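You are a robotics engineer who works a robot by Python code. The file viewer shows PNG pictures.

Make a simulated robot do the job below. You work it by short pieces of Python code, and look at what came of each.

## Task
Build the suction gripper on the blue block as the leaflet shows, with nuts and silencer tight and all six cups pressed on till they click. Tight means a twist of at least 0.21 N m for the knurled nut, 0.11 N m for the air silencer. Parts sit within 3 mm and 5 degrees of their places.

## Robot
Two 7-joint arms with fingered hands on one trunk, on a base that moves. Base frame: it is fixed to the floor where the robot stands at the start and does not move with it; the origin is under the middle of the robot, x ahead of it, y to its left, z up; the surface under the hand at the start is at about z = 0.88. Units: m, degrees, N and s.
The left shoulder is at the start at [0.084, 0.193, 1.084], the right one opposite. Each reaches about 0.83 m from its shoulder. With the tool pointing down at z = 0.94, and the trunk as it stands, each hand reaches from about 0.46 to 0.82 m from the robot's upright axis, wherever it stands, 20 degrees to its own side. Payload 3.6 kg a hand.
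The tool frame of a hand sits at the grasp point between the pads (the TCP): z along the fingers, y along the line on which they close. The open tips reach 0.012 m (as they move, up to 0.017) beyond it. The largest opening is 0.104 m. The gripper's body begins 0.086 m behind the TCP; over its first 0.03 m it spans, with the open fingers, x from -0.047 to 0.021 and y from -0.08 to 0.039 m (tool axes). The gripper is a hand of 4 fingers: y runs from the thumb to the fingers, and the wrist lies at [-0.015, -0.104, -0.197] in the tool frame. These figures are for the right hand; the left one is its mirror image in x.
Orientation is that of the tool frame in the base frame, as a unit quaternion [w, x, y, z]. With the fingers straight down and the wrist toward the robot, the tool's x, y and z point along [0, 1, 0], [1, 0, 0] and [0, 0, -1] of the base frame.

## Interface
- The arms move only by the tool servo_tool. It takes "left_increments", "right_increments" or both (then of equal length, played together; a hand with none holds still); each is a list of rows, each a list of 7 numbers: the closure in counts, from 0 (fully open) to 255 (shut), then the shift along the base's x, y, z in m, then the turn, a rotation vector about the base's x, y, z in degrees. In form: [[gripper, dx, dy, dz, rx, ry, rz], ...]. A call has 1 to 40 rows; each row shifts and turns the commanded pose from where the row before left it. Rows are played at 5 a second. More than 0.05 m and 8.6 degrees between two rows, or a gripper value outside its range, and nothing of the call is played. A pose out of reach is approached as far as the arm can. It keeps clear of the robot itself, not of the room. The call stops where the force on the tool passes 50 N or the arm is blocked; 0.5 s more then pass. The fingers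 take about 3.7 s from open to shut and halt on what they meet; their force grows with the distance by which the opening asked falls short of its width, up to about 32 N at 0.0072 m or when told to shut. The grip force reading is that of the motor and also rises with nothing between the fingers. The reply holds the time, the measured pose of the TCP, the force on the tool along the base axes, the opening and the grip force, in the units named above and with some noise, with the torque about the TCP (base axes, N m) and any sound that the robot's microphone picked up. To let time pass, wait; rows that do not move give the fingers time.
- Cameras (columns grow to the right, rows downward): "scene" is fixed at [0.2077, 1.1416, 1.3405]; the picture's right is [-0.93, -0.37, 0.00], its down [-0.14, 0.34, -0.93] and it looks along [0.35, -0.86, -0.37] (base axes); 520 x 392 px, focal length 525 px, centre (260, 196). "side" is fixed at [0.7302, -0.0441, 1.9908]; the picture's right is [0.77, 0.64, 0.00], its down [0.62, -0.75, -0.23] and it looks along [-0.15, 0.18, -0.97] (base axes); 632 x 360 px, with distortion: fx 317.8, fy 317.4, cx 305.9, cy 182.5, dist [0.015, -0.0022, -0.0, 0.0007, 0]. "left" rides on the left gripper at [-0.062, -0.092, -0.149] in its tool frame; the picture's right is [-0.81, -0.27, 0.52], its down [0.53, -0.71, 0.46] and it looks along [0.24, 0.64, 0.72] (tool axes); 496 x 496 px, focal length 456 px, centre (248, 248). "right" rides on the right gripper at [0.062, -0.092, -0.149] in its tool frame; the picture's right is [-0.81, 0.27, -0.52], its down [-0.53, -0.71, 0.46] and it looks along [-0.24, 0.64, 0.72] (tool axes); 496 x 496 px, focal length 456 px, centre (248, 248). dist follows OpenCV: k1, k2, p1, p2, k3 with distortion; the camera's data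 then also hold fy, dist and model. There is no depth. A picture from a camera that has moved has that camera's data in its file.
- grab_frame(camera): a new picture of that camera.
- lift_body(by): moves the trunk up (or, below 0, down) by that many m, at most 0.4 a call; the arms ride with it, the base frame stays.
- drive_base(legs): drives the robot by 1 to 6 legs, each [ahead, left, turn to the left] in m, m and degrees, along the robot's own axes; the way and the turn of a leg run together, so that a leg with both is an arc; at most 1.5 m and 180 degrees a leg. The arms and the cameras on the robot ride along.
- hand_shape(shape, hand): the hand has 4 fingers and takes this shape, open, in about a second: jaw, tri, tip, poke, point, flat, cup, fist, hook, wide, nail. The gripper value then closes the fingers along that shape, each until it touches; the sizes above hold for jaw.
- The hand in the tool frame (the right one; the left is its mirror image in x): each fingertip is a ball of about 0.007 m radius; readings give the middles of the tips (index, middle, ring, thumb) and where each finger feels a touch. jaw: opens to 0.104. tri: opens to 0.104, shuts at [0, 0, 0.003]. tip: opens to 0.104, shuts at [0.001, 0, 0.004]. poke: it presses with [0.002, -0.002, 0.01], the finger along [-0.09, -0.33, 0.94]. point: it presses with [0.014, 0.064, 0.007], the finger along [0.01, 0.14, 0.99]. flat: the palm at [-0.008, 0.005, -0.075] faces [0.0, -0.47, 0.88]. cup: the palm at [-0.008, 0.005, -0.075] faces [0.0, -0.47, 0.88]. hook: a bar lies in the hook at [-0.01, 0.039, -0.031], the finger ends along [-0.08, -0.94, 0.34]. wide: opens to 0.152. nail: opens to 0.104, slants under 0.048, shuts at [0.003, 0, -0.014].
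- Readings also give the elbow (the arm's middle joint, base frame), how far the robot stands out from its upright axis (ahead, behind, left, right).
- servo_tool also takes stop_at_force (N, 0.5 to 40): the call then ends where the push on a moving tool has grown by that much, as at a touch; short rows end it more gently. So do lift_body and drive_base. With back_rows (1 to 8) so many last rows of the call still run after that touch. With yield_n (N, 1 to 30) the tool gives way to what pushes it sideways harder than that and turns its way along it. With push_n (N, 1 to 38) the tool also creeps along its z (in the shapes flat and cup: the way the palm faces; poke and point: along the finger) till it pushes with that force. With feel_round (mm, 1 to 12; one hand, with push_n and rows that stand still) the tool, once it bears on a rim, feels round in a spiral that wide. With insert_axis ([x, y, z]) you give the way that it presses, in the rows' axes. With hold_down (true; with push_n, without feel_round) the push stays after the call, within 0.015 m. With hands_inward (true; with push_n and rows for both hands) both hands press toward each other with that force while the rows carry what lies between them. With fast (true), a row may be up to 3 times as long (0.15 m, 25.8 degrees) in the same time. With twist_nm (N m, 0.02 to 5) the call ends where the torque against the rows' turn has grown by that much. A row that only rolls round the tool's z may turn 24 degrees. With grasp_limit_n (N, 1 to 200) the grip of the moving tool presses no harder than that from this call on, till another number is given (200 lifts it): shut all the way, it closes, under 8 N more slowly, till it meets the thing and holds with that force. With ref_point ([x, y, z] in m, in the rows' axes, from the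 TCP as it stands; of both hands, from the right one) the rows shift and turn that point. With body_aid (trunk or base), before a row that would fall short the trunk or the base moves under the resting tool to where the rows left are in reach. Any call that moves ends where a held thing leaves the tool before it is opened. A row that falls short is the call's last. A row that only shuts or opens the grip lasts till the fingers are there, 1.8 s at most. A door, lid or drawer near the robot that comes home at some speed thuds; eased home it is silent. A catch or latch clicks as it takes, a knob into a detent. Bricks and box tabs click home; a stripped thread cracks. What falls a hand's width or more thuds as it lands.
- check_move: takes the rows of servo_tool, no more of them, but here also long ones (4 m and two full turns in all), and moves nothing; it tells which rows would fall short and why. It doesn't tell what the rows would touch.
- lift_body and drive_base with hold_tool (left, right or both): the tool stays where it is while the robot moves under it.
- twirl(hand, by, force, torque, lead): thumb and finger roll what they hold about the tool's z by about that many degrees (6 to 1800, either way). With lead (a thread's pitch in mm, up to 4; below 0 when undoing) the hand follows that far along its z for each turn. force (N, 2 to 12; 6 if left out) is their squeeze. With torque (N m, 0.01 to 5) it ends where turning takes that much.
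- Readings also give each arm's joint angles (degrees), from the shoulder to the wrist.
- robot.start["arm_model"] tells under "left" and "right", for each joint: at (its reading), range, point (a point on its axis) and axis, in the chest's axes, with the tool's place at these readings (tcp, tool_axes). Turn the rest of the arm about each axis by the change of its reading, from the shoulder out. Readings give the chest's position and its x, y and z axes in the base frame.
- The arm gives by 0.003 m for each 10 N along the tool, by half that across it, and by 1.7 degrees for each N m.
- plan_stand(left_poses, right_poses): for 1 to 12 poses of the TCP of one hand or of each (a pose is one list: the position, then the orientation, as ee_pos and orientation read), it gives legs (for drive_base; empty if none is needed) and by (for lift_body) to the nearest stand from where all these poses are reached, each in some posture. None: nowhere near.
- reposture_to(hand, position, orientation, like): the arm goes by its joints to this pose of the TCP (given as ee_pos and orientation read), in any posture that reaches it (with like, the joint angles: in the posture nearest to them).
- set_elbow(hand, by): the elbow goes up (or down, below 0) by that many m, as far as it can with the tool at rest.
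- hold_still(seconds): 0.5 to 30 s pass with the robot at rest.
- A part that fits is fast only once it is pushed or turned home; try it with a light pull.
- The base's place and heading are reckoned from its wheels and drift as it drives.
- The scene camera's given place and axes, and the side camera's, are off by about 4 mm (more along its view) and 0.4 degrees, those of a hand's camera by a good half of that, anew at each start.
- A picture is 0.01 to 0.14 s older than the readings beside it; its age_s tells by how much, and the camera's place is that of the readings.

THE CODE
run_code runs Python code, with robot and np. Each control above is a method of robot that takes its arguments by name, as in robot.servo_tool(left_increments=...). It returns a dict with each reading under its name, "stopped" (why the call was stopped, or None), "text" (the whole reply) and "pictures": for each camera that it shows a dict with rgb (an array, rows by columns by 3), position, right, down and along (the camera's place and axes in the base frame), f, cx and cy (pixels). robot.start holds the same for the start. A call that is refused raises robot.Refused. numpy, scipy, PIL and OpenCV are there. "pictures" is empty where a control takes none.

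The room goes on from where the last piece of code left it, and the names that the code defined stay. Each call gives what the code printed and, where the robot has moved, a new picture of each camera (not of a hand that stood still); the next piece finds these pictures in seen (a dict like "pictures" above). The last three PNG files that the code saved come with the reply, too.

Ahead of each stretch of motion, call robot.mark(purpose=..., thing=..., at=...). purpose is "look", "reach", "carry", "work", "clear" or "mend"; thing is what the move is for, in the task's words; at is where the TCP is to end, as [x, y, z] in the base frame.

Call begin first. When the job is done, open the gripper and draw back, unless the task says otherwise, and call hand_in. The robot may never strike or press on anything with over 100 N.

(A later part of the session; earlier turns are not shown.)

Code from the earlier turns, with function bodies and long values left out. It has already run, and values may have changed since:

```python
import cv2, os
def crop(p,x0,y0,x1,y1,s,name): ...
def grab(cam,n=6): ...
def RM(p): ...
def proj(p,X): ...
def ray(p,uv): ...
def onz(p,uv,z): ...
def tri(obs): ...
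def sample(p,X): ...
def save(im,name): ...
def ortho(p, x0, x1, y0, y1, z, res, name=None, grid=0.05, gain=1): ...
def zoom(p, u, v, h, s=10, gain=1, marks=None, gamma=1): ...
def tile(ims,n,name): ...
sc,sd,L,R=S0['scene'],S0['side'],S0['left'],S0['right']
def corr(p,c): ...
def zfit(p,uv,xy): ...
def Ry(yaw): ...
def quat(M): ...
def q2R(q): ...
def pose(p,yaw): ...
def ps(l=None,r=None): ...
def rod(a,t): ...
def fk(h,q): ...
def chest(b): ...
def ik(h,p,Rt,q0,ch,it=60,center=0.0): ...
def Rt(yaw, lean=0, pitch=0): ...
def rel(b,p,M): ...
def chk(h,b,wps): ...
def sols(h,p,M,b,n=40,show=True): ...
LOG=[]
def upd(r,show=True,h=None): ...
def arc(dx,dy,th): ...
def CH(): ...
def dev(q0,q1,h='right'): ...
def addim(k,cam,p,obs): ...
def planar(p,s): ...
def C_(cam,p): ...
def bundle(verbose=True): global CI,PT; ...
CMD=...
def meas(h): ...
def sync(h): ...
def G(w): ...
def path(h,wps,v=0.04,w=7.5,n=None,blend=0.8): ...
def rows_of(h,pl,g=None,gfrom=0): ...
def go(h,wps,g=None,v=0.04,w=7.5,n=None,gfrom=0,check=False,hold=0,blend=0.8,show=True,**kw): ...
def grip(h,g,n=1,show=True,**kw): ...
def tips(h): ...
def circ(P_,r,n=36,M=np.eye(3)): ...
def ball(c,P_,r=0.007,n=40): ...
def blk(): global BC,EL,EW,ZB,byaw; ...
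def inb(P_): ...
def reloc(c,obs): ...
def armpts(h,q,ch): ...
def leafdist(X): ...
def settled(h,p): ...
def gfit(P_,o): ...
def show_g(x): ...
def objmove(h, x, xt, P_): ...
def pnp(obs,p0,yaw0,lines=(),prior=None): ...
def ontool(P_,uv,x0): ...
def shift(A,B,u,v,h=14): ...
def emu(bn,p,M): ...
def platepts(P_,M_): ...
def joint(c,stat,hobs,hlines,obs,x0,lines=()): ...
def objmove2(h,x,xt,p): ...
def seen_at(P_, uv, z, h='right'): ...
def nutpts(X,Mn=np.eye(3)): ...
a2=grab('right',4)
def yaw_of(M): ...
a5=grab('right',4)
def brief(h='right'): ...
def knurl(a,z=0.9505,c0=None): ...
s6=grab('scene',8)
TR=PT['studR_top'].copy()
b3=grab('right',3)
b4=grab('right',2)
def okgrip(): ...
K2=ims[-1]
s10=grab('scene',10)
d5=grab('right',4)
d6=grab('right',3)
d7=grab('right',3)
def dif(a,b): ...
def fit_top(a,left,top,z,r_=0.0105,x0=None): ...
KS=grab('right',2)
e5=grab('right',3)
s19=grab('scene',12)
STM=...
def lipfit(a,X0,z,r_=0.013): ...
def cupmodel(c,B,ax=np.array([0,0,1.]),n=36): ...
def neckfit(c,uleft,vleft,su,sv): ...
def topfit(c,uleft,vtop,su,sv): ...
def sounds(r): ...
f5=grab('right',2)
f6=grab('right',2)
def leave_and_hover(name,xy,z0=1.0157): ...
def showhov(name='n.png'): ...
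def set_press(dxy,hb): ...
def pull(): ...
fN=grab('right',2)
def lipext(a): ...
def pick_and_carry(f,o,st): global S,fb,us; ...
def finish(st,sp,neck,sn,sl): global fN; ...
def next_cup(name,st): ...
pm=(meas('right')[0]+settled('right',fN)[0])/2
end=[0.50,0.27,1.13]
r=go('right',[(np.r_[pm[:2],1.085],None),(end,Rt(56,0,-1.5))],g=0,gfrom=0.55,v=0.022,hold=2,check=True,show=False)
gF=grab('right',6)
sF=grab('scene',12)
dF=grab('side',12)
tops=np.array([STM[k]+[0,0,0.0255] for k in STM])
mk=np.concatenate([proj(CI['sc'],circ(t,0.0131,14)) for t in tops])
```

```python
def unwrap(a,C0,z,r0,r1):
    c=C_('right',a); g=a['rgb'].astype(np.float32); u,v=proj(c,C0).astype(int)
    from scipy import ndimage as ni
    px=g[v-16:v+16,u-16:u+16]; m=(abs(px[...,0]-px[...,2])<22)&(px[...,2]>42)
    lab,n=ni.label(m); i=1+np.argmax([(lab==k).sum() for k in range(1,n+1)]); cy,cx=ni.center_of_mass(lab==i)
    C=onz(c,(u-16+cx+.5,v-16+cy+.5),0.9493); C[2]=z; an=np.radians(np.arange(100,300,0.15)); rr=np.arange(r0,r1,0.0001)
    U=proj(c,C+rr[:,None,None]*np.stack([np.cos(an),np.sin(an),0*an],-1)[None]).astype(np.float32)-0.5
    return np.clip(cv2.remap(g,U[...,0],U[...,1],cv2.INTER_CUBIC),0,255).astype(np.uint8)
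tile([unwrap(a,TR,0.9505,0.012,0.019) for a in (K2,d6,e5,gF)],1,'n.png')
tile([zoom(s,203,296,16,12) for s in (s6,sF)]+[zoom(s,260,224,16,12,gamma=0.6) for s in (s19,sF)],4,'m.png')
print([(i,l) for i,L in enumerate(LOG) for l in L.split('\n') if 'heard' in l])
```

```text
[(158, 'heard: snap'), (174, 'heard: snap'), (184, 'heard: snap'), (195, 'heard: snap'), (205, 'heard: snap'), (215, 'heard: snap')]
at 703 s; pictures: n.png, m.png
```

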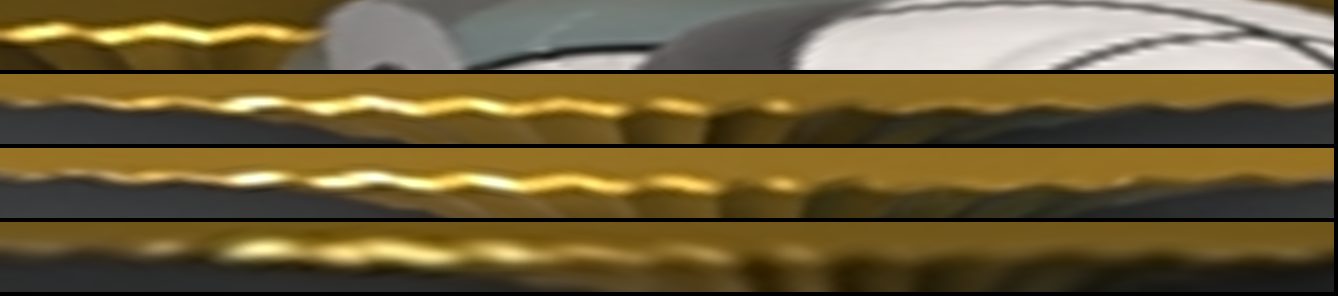

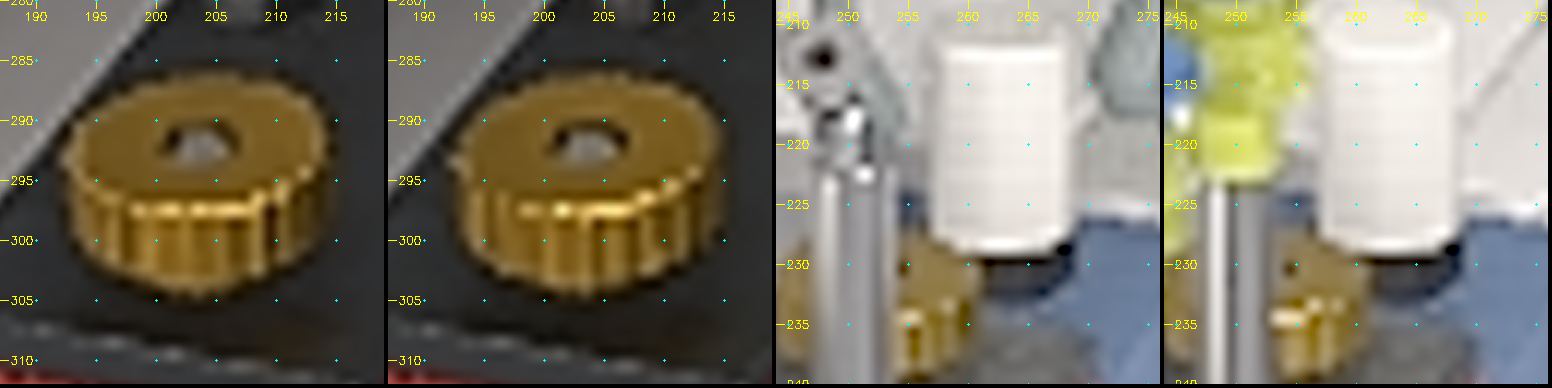

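```python
seq=[('s2',257),('s5',265),('s6',281),('s8',297),('s9',354),('s12',389),('s14',412),('s15',497),('s19',544),('s24',561),('s26',567),('s20',597),('s23',676),('sF',700)]
out=[]
for n_,t in seq:
    z=zoom(globals()[n_],203.5,297,13,10); cv2.putText(z,str(t),(190,250),0,0.8,(255,255,255),2); out.append(z)
for n_,t in seq[7:]:
    z=zoom(globals()[n_],259,231,13,10,gamma=0.7); cv2.putText(z,str(t),(190,250),0,0.8,(255,255,255),2); out.append(z)
tile(out,7,'n.png')
tile([unwrap(a,TR,0.9505,0.012,0.019) for a in (b3,b4,K2,d5,d6,d7,KS,e5,gF)]+[unwrap(a,PT['studL_top'],0.9505,0.012,0.019) for a in (a2,a5,f5,f6)],1,'m.png')
```

```text
at 703 s; pictures: n.png, m.png
```

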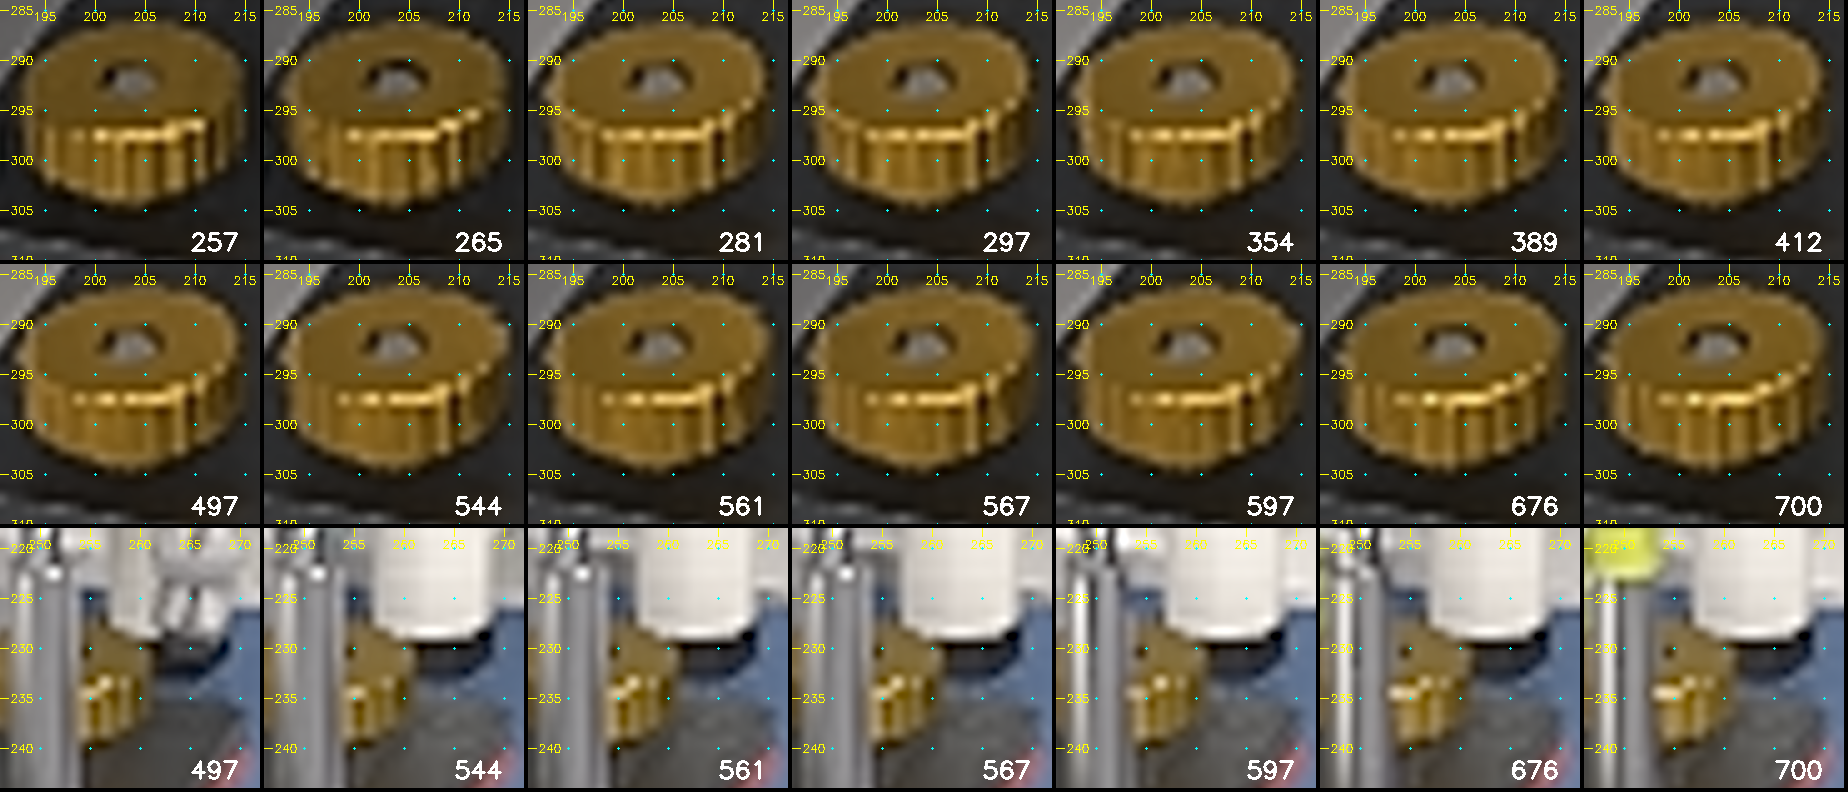

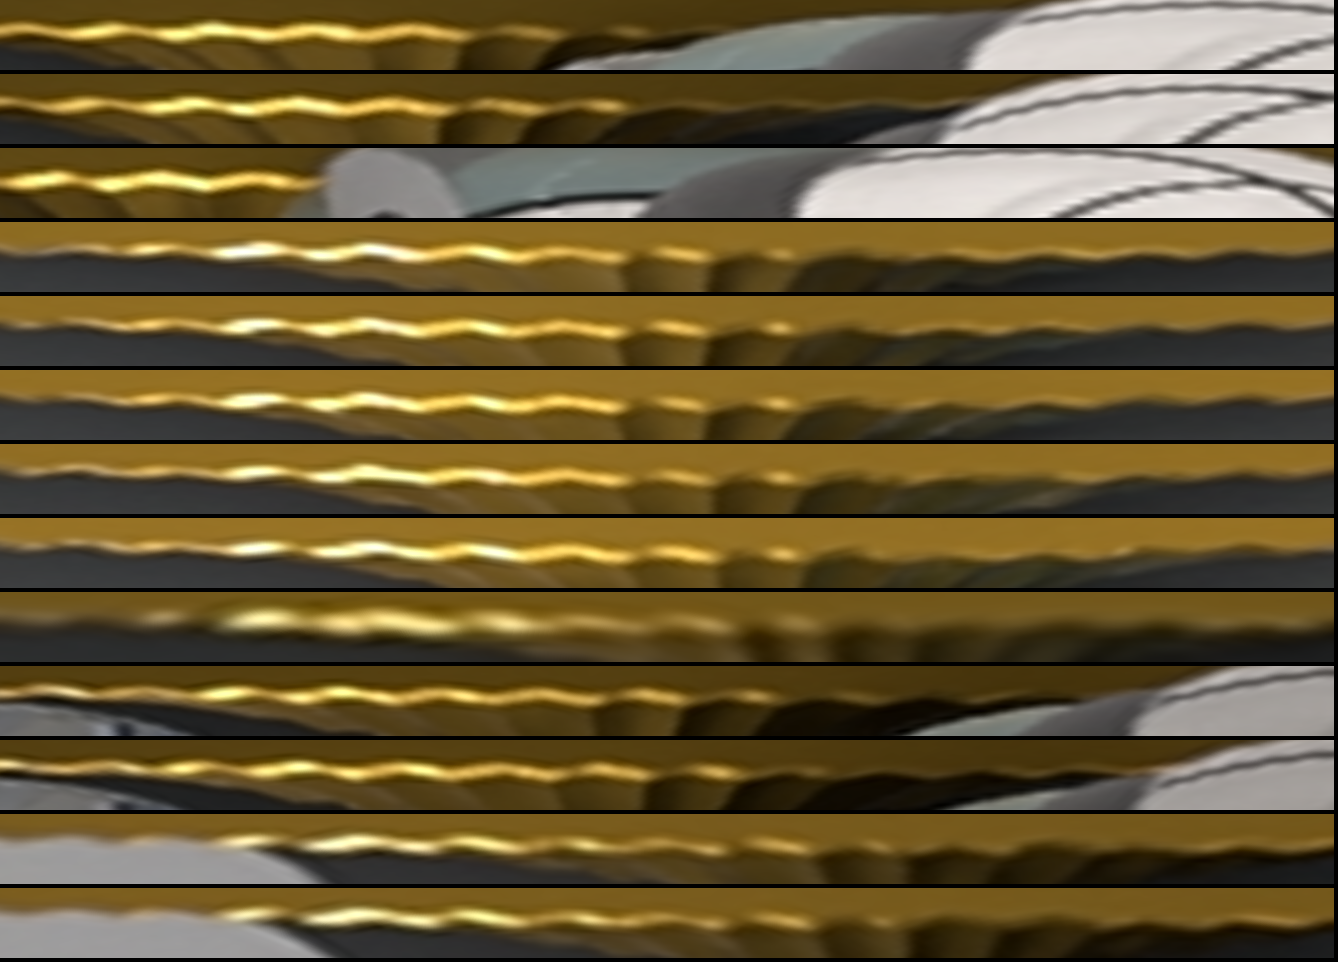

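```python
from scipy import ndimage as ni
def phase(a,C0,z=0.9503,N=22):
    c=C_('right',a); g=a['rgb'].astype(np.float32); u,v=proj(c,C0).astype(int)
    px=g[v-16:v+16,u-16:u+16]; m=(abs(px[...,0]-px[...,2])<22)&(px[...,2]>42)
    lab,n=ni.label(m); cand=[k for k in range(1,n+1) if (lab==k).sum()>15]; i=min(cand,key=lambda k:np.hypot(*(np.array(ni.center_of_mass(lab==k))-16))); cy,cx=ni.center_of_mass(lab==i)
    C=onz(c,(u-16+cx+.5,v-16+cy+.5),0.9493); C[2]=z
    d=C-c['position']; a0=np.arctan2(d[1],d[0]); out=[]
    rr=np.arange(0.0125,0.0175,0.00005)
    for lo,hi in ((-80,0),(0,80),(130,230)):
        an=a0+np.radians(np.arange(lo,hi,0.25))
        U=proj(c,C+rr[:,None,None]*np.stack([np.cos(an),np.sin(an),0*an],-1)[None]).astype(np.float32)-0.5
        I=cv2.remap(g,U[...,0],U[...,1],cv2.INTER_CUBIC)
        if lo<100:
            q=I[...,0]-I[...,2]; ref=q[:8].mean(0); ok=ref>35; e=np.clip(q/np.maximum(ref,1),0,1).sum(0)
        else:
            q=I[...,0]+I[...,1]; ok=(I[:8,:,0]-I[:8,:,2]).mean(0)>35; w=np.clip(q-0.5*(q.max(0)+np.median(q,0)),0,None); e=(w*np.arange(len(rr))[:,None]).sum(0)/(w.sum(0)+1e-6)
        ok=ni.binary_erosion(ok,iterations=24,border_value=1)
        if ok.sum()<160: out.append(None); continue
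        t=an[ok]-an[ok].mean(); A=np.c_[np.cos(N*an[ok]),np.sin(N*an[ok]),t*0+1,t,t*t]; s=np.linalg.lstsq(A,e[ok],rcond=None)[0]
        out.append((round(float(np.degrees(np.arctan2(s[1],s[0]))%360/N),1),round(float(np.hypot(*s[:2])*0.05),2)))
    return out
for n_,t in (('b3',354),('b4',360),('K2',374),('d5',389),('d6',393),('d7',412),('e1',538),('KS',543),('e5',544),('gF',692)): print('nut2',t,phase(globals()[n_],TR))
for n_,t in (('a2',257),('a4',263),('a5',265),('f5',561),('f6',562)): print('nut1',t,phase(globals()[n_],PT['studL_top']))
```

```text
nut2 354 [None, (4.0, 0.22), (2.0, 0.1)]
nut2 360 [None, (0.3, 0.2), (2.9, 0.1)]
nut2 374 [None, (12.5, 0.11), (1.6, 0.22)]
nut2 389 [(12.9, 0.16), (8.0, 0.19), (6.3, 0.13)]
nut2 393 [(13.1, 0.16), (8.5, 0.22), (7.2, 0.19)]
nut2 412 [(12.7, 0.19), (8.8, 0.23), (7.6, 0.27)]
nut2 538 [(11.0, 0.15), (6.4, 0.16), (3.2, 0.3)]
nut2 543 [(12.1, 0.14), (7.3, 0.18), (7.6, 0.29)]
nut2 544 [(11.1, 0.15), (6.9, 0.16), (5.5, 0.26)]
nut2 692 [(13.1, 0.06), (7.6, 0.07), (8.7, 0.24)]
nut1 257 [None, (4.1, 0.2), (1.7, 0.12)]
nut1 263 [(3.7, 0.16), (0.8, 0.16), (4.0, 0.17)]
nut1 265 [None, (14.3, 0.23), (2.0, 0.09)]
nut1 561 [(9.5, 0.15), (4.5, 0.17), (4.8, 0.42)]
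nut1 562 [(9.2, 0.14), (4.6, 0.16), (4.9, 0.33)]
at 703 s; pictures: none, as the robot has not moved
```

```python
def phase2(a,C0,z=0.9503,N=22,span=82):
    c=C_('right',a); g=a['rgb'].astype(np.float32); C=np.r_[C0[:2],z]
    for it in range(4):
        d=C-c['position']; a0=np.arctan2(d[1],d[0]); rr=np.arange(0.0105 if it==0 else 0.0125,0.0195 if it==0 else 0.0172,0.00005)
        an=a0+np.radians(np.arange(-span,span,0.25))
        U=proj(c,C+rr[:,None,None]*np.stack([np.cos(an),np.sin(an),0*an],-1)[None]).astype(np.float32)-0.5
        I=cv2.remap(g,U[...,0],U[...,1],cv2.INTER_CUBIC); q=I[...,0]-I[...,2]; ref=q[:8].mean(0)
        ok=(ref>35)&(U.max((0,2))<493)&(q[-6:].mean(0)<12); ok=ni.binary_erosion(ok,iterations=12,border_value=1)
        bg=q[-6:].mean(0); e=rr[0]+np.clip((q-bg)/np.maximum(ref-bg,1),0,1).sum(0)*0.00005
        t=an[ok]; A=np.c_[np.cos(N*t),np.sin(N*t),t*0+1,np.cos(t),np.sin(t)]
        s=np.linalg.lstsq(np.r_[A,[[0,0,3,0,0]]],np.r_[e[ok],3*0.0148],rcond=None)[0]; C[:2]+=s[3:]
    return 'phase %.1f amp %.2f r %.2f arc %d'%(np.degrees(np.arctan2(s[1],s[0]))%360/N,np.hypot(*s[:2])*1000,s[2]*1000,ok.sum()/4)
for n_,t in (('b3',354),('b4',360),('K2',374),('d5',389),('d6',393),('d7',412),('e1',538),('KS',543),('e5',544),('f4',676),('fN',684),('gF',692)): print('nut2',t,phase2(globals()[n_],TR))
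for n_,t in (('a2',257),('a4',263),('a5',265),('f5',561),('f6',562)): print('nut1',t,phase2(globals()[n_],PT['studL_top']))
tile([zoom(s,205,300,30,9,gamma=0.6) for s in (s6,s19,sF)]+[zoom(s,262,240,30,9,gamma=0.6) for s in (s10,s19,sF)],3,'n.png')
```

```text
nut2 354 phase 15.5 amp 0.18 r 14.40 arc 81
nut2 360 phase 15.0 amp 0.23 r 14.30 arc 109
nut2 374 phase 6.3 amp 0.13 r 14.93 arc 108
nut2 389 phase 8.2 amp 0.03 r 15.02 arc 164
nut2 393 phase 7.3 amp 0.03 r 15.04 arc 164
nut2 412 phase 9.3 amp 0.05 r 15.01 arc 164
nut2 538 phase 3.1 amp 0.01 r 14.92 arc 164
nut2 543 phase 5.8 amp 0.03 r 14.95 arc 164
nut2 544 phase 10.5 amp 0.02 r 15.06 arc 164
nut2 676 phase 9.7 amp 0.18 r 14.92 arc 79
nut2 684 phase 10.8 amp 0.19 r 14.77 arc 88
nut2 692 phase 8.1 amp 0.00 r 15.20 arc 164
nut1 257 phase 1.3 amp 0.25 r 14.57 arc 105
nut1 263 phase 0.2 amp 0.07 r 14.88 arc 132
nut1 265 phase 11.5 amp 0.28 r 14.41 arc 112
nut1 561 phase 1.3 amp 0.05 r 15.15 arc 164
nut1 562 phase 2.8 amp 0.04 r 15.15 arc 164
at 703 s; pictures: n.png
```

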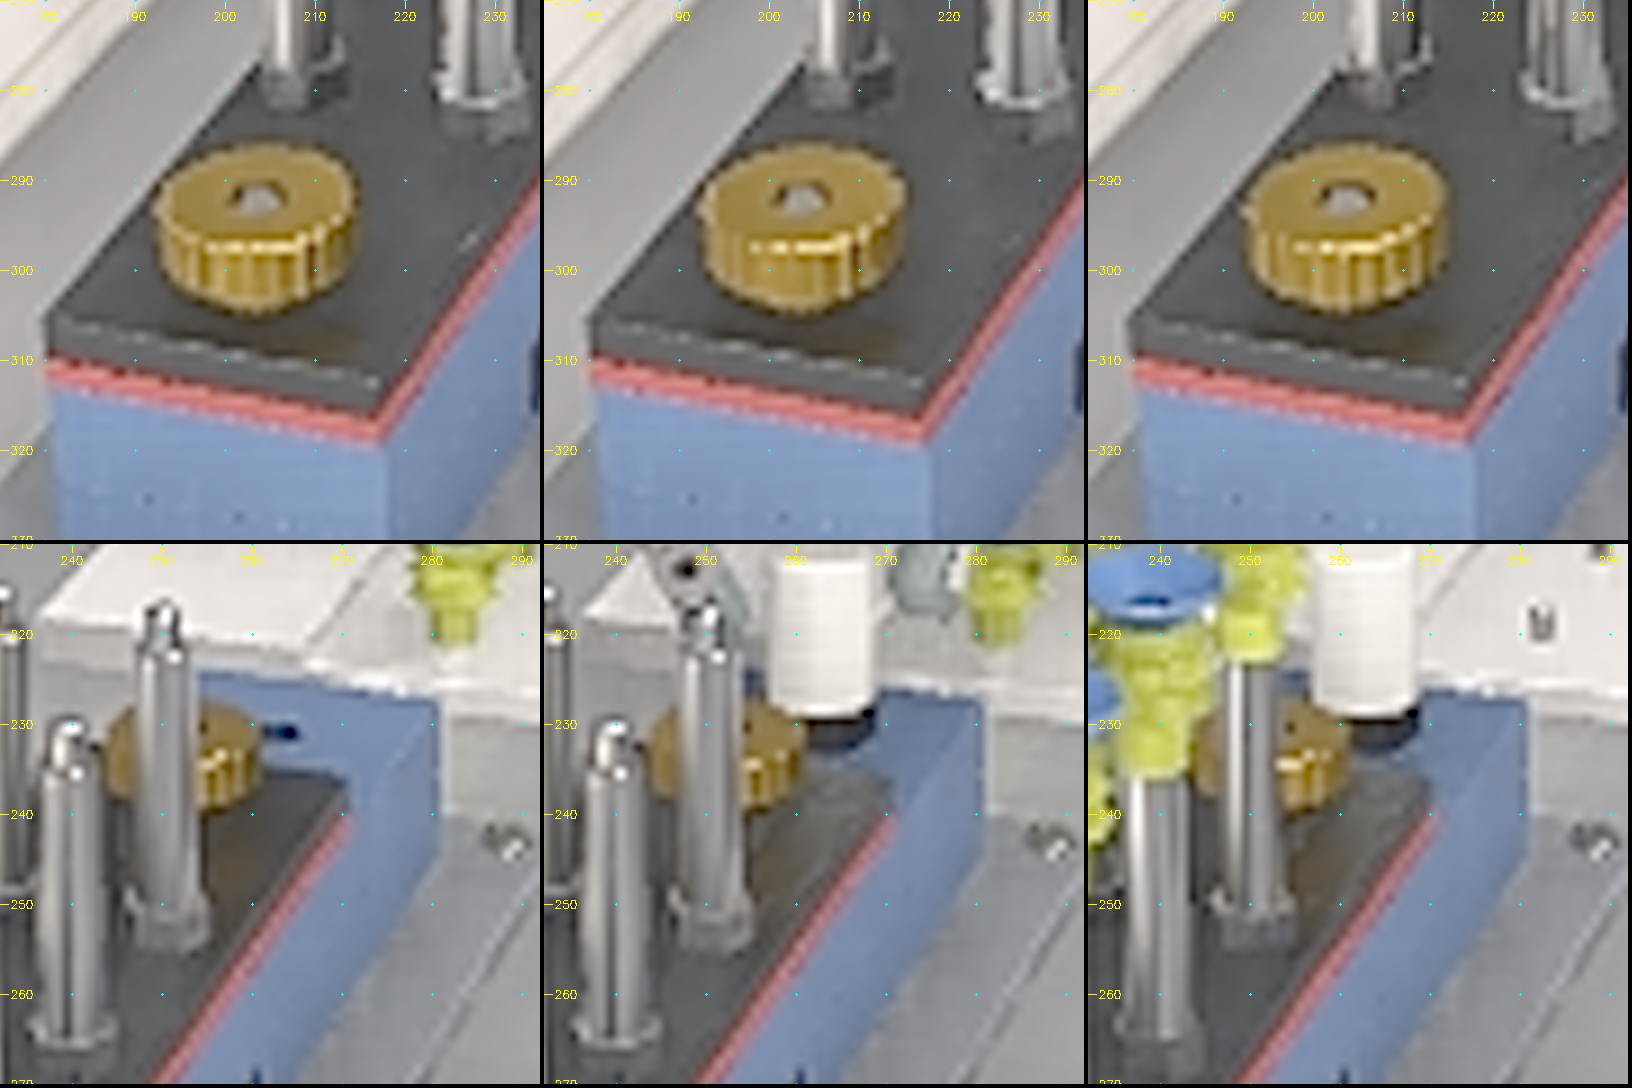

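```python
for N in (20,21,23,24,25): print(N,phase2(d6,TR,N=N),phase2(f5,PT['studL_top'],N=N))
for n_,t in (('b3',354),('b4',360),('K2',374),('d5',389),('d6',393),('d7',412),('e1',538),('KS',543),('e5',544),('f4',676),('fN',684),('gF',692)): print('nut2',t,phase2(globals()[n_],TR,N=24))
for n_,t in (('a2',257),('a4',263),('a5',265),('f5',561),('f6',562)): print('nut1',t,phase2(globals()[n_],PT['studL_top'],N=24))
```

```text
20 phase 17.9 amp 0.05 r 15.04 arc 164 phase 8.2 amp 0.04 r 15.14 arc 164
21 phase 2.3 amp 0.07 r 15.05 arc 164 phase 13.7 amp 0.08 r 15.13 arc 164
23 phase 10.8 amp 0.13 r 15.06 arc 164 phase 9.1 amp 0.10 r 15.13 arc 164
24 phase 11.6 amp 0.19 r 15.04 arc 164 phase 11.7 amp 0.18 r 15.14 arc 164
25 phase 11.9 amp 0.14 r 15.02 arc 164 phase 13.6 amp 0.13 r 15.16 arc 164
nut2 354 phase 11.7 amp 0.12 r 14.43 arc 87
nut2 360 phase 13.7 amp 0.18 r 14.28 arc 110
nut2 374 phase 7.9 amp 0.03 r 14.90 arc 108
nut2 389 phase 11.4 amp 0.20 r 15.03 arc 164
nut2 393 phase 11.6 amp 0.19 r 15.04 arc 164
nut2 412 phase 11.6 amp 0.21 r 15.02 arc 164
nut2 538 phase 11.5 amp 0.16 r 14.91 arc 164
nut2 543 phase 11.3 amp 0.17 r 14.95 arc 164
nut2 544 phase 11.1 amp 0.17 r 15.06 arc 164
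nut2 676 phase 12.5 amp 0.18 r 14.97 arc 79
nut2 684 phase 12.9 amp 0.21 r 14.77 arc 89
nut2 692 phase 13.1 amp 0.05 r 15.20 arc 164
nut1 257 phase 4.3 amp 0.19 r 14.51 arc 104
nut1 263 phase 0.5 amp 0.21 r 14.90 arc 132
nut1 265 phase 13.7 amp 0.14 r 14.37 arc 112
nut1 561 phase 11.7 amp 0.18 r 15.14 arc 164
nut1 562 phase 11.7 amp 0.16 r 15.15 arc 164
at 703 s; pictures: none, as the robot has not moved
```

```python
def phase3(a,C0,lo,hi,z=0.9503,N=24):
    c=C_('right',a); g=a['rgb'].astype(np.float32); C=np.r_[C0[:2],z]
    for it in range(5):
        d=C-c['position']; a0=np.arctan2(d[1],d[0]); rr=np.arange(0.0105 if it==0 else 0.0125,0.0195 if it==0 else 0.0172,0.00005)
        an=a0+np.radians(np.arange(lo,hi,0.25))
        U=proj(c,C+rr[:,None,None]*np.stack([np.cos(an),np.sin(an),0*an],-1)[None]).astype(np.float32)-0.5
        I=cv2.remap(g,U[...,0],U[...,1],cv2.INTER_CUBIC); q=I[...,0]-I[...,2]; ref=q[:8].mean(0); bg=q[-6:].mean(0)
        ok=(ref>35)&((I[:8,:,0]-I[:8,:,1]).mean(0)>12)&(abs(bg)<12); ok=ni.binary_erosion(ok,iterations=12,border_value=1)
        e=rr[0]+np.clip((q-bg)/np.maximum(ref-bg,1),0,1).sum(0)*0.00005
        t=an[ok]; A=np.c_[np.cos(N*t),np.sin(N*t),np.cos(t),np.sin(t)]
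        s=np.linalg.lstsq(A,e[ok]-0.01505,rcond=None)[0]; C[:2]+=s[2:]
    return 'phase %.1f amp %.2f arc %d'%(np.degrees(np.arctan2(s[1],s[0]))%360/N,np.hypot(*s[:2])*1000,ok.sum()/4)
for n_,t in (('a4',263),('f5',561),('f6',562),('f4',676),('fN',684)): print('nut1',t,phase3(globals()[n_],PT['studL_top'],0,95))
for n_,t in (('d6',393),('e5',544),('f4',676),('fN',684)): print('nut2',t,phase3(globals()[n_],TR,-10,95))
```

```text
nut1 263 phase 14.9 amp 0.22 arc 95
nut1 561 phase 9.9 amp 0.17 arc 95
nut1 562 phase 9.9 amp 0.16 arc 95
nut1 676 phase 8.5 amp 0.04 arc 95
nut1 684 phase 11.9 amp 0.02 arc 95
nut2 393 phase 11.0 amp 0.20 arc 105
nut2 544 phase 10.9 amp 0.17 arc 105
nut2 676 phase 12.7 amp 0.17 arc 97
nut2 684 phase 13.1 amp 0.21 arc 105
at 703 s; pictures: none, as the robot has not moved
```

Request:
hand_in()

```text
Handed in.
```

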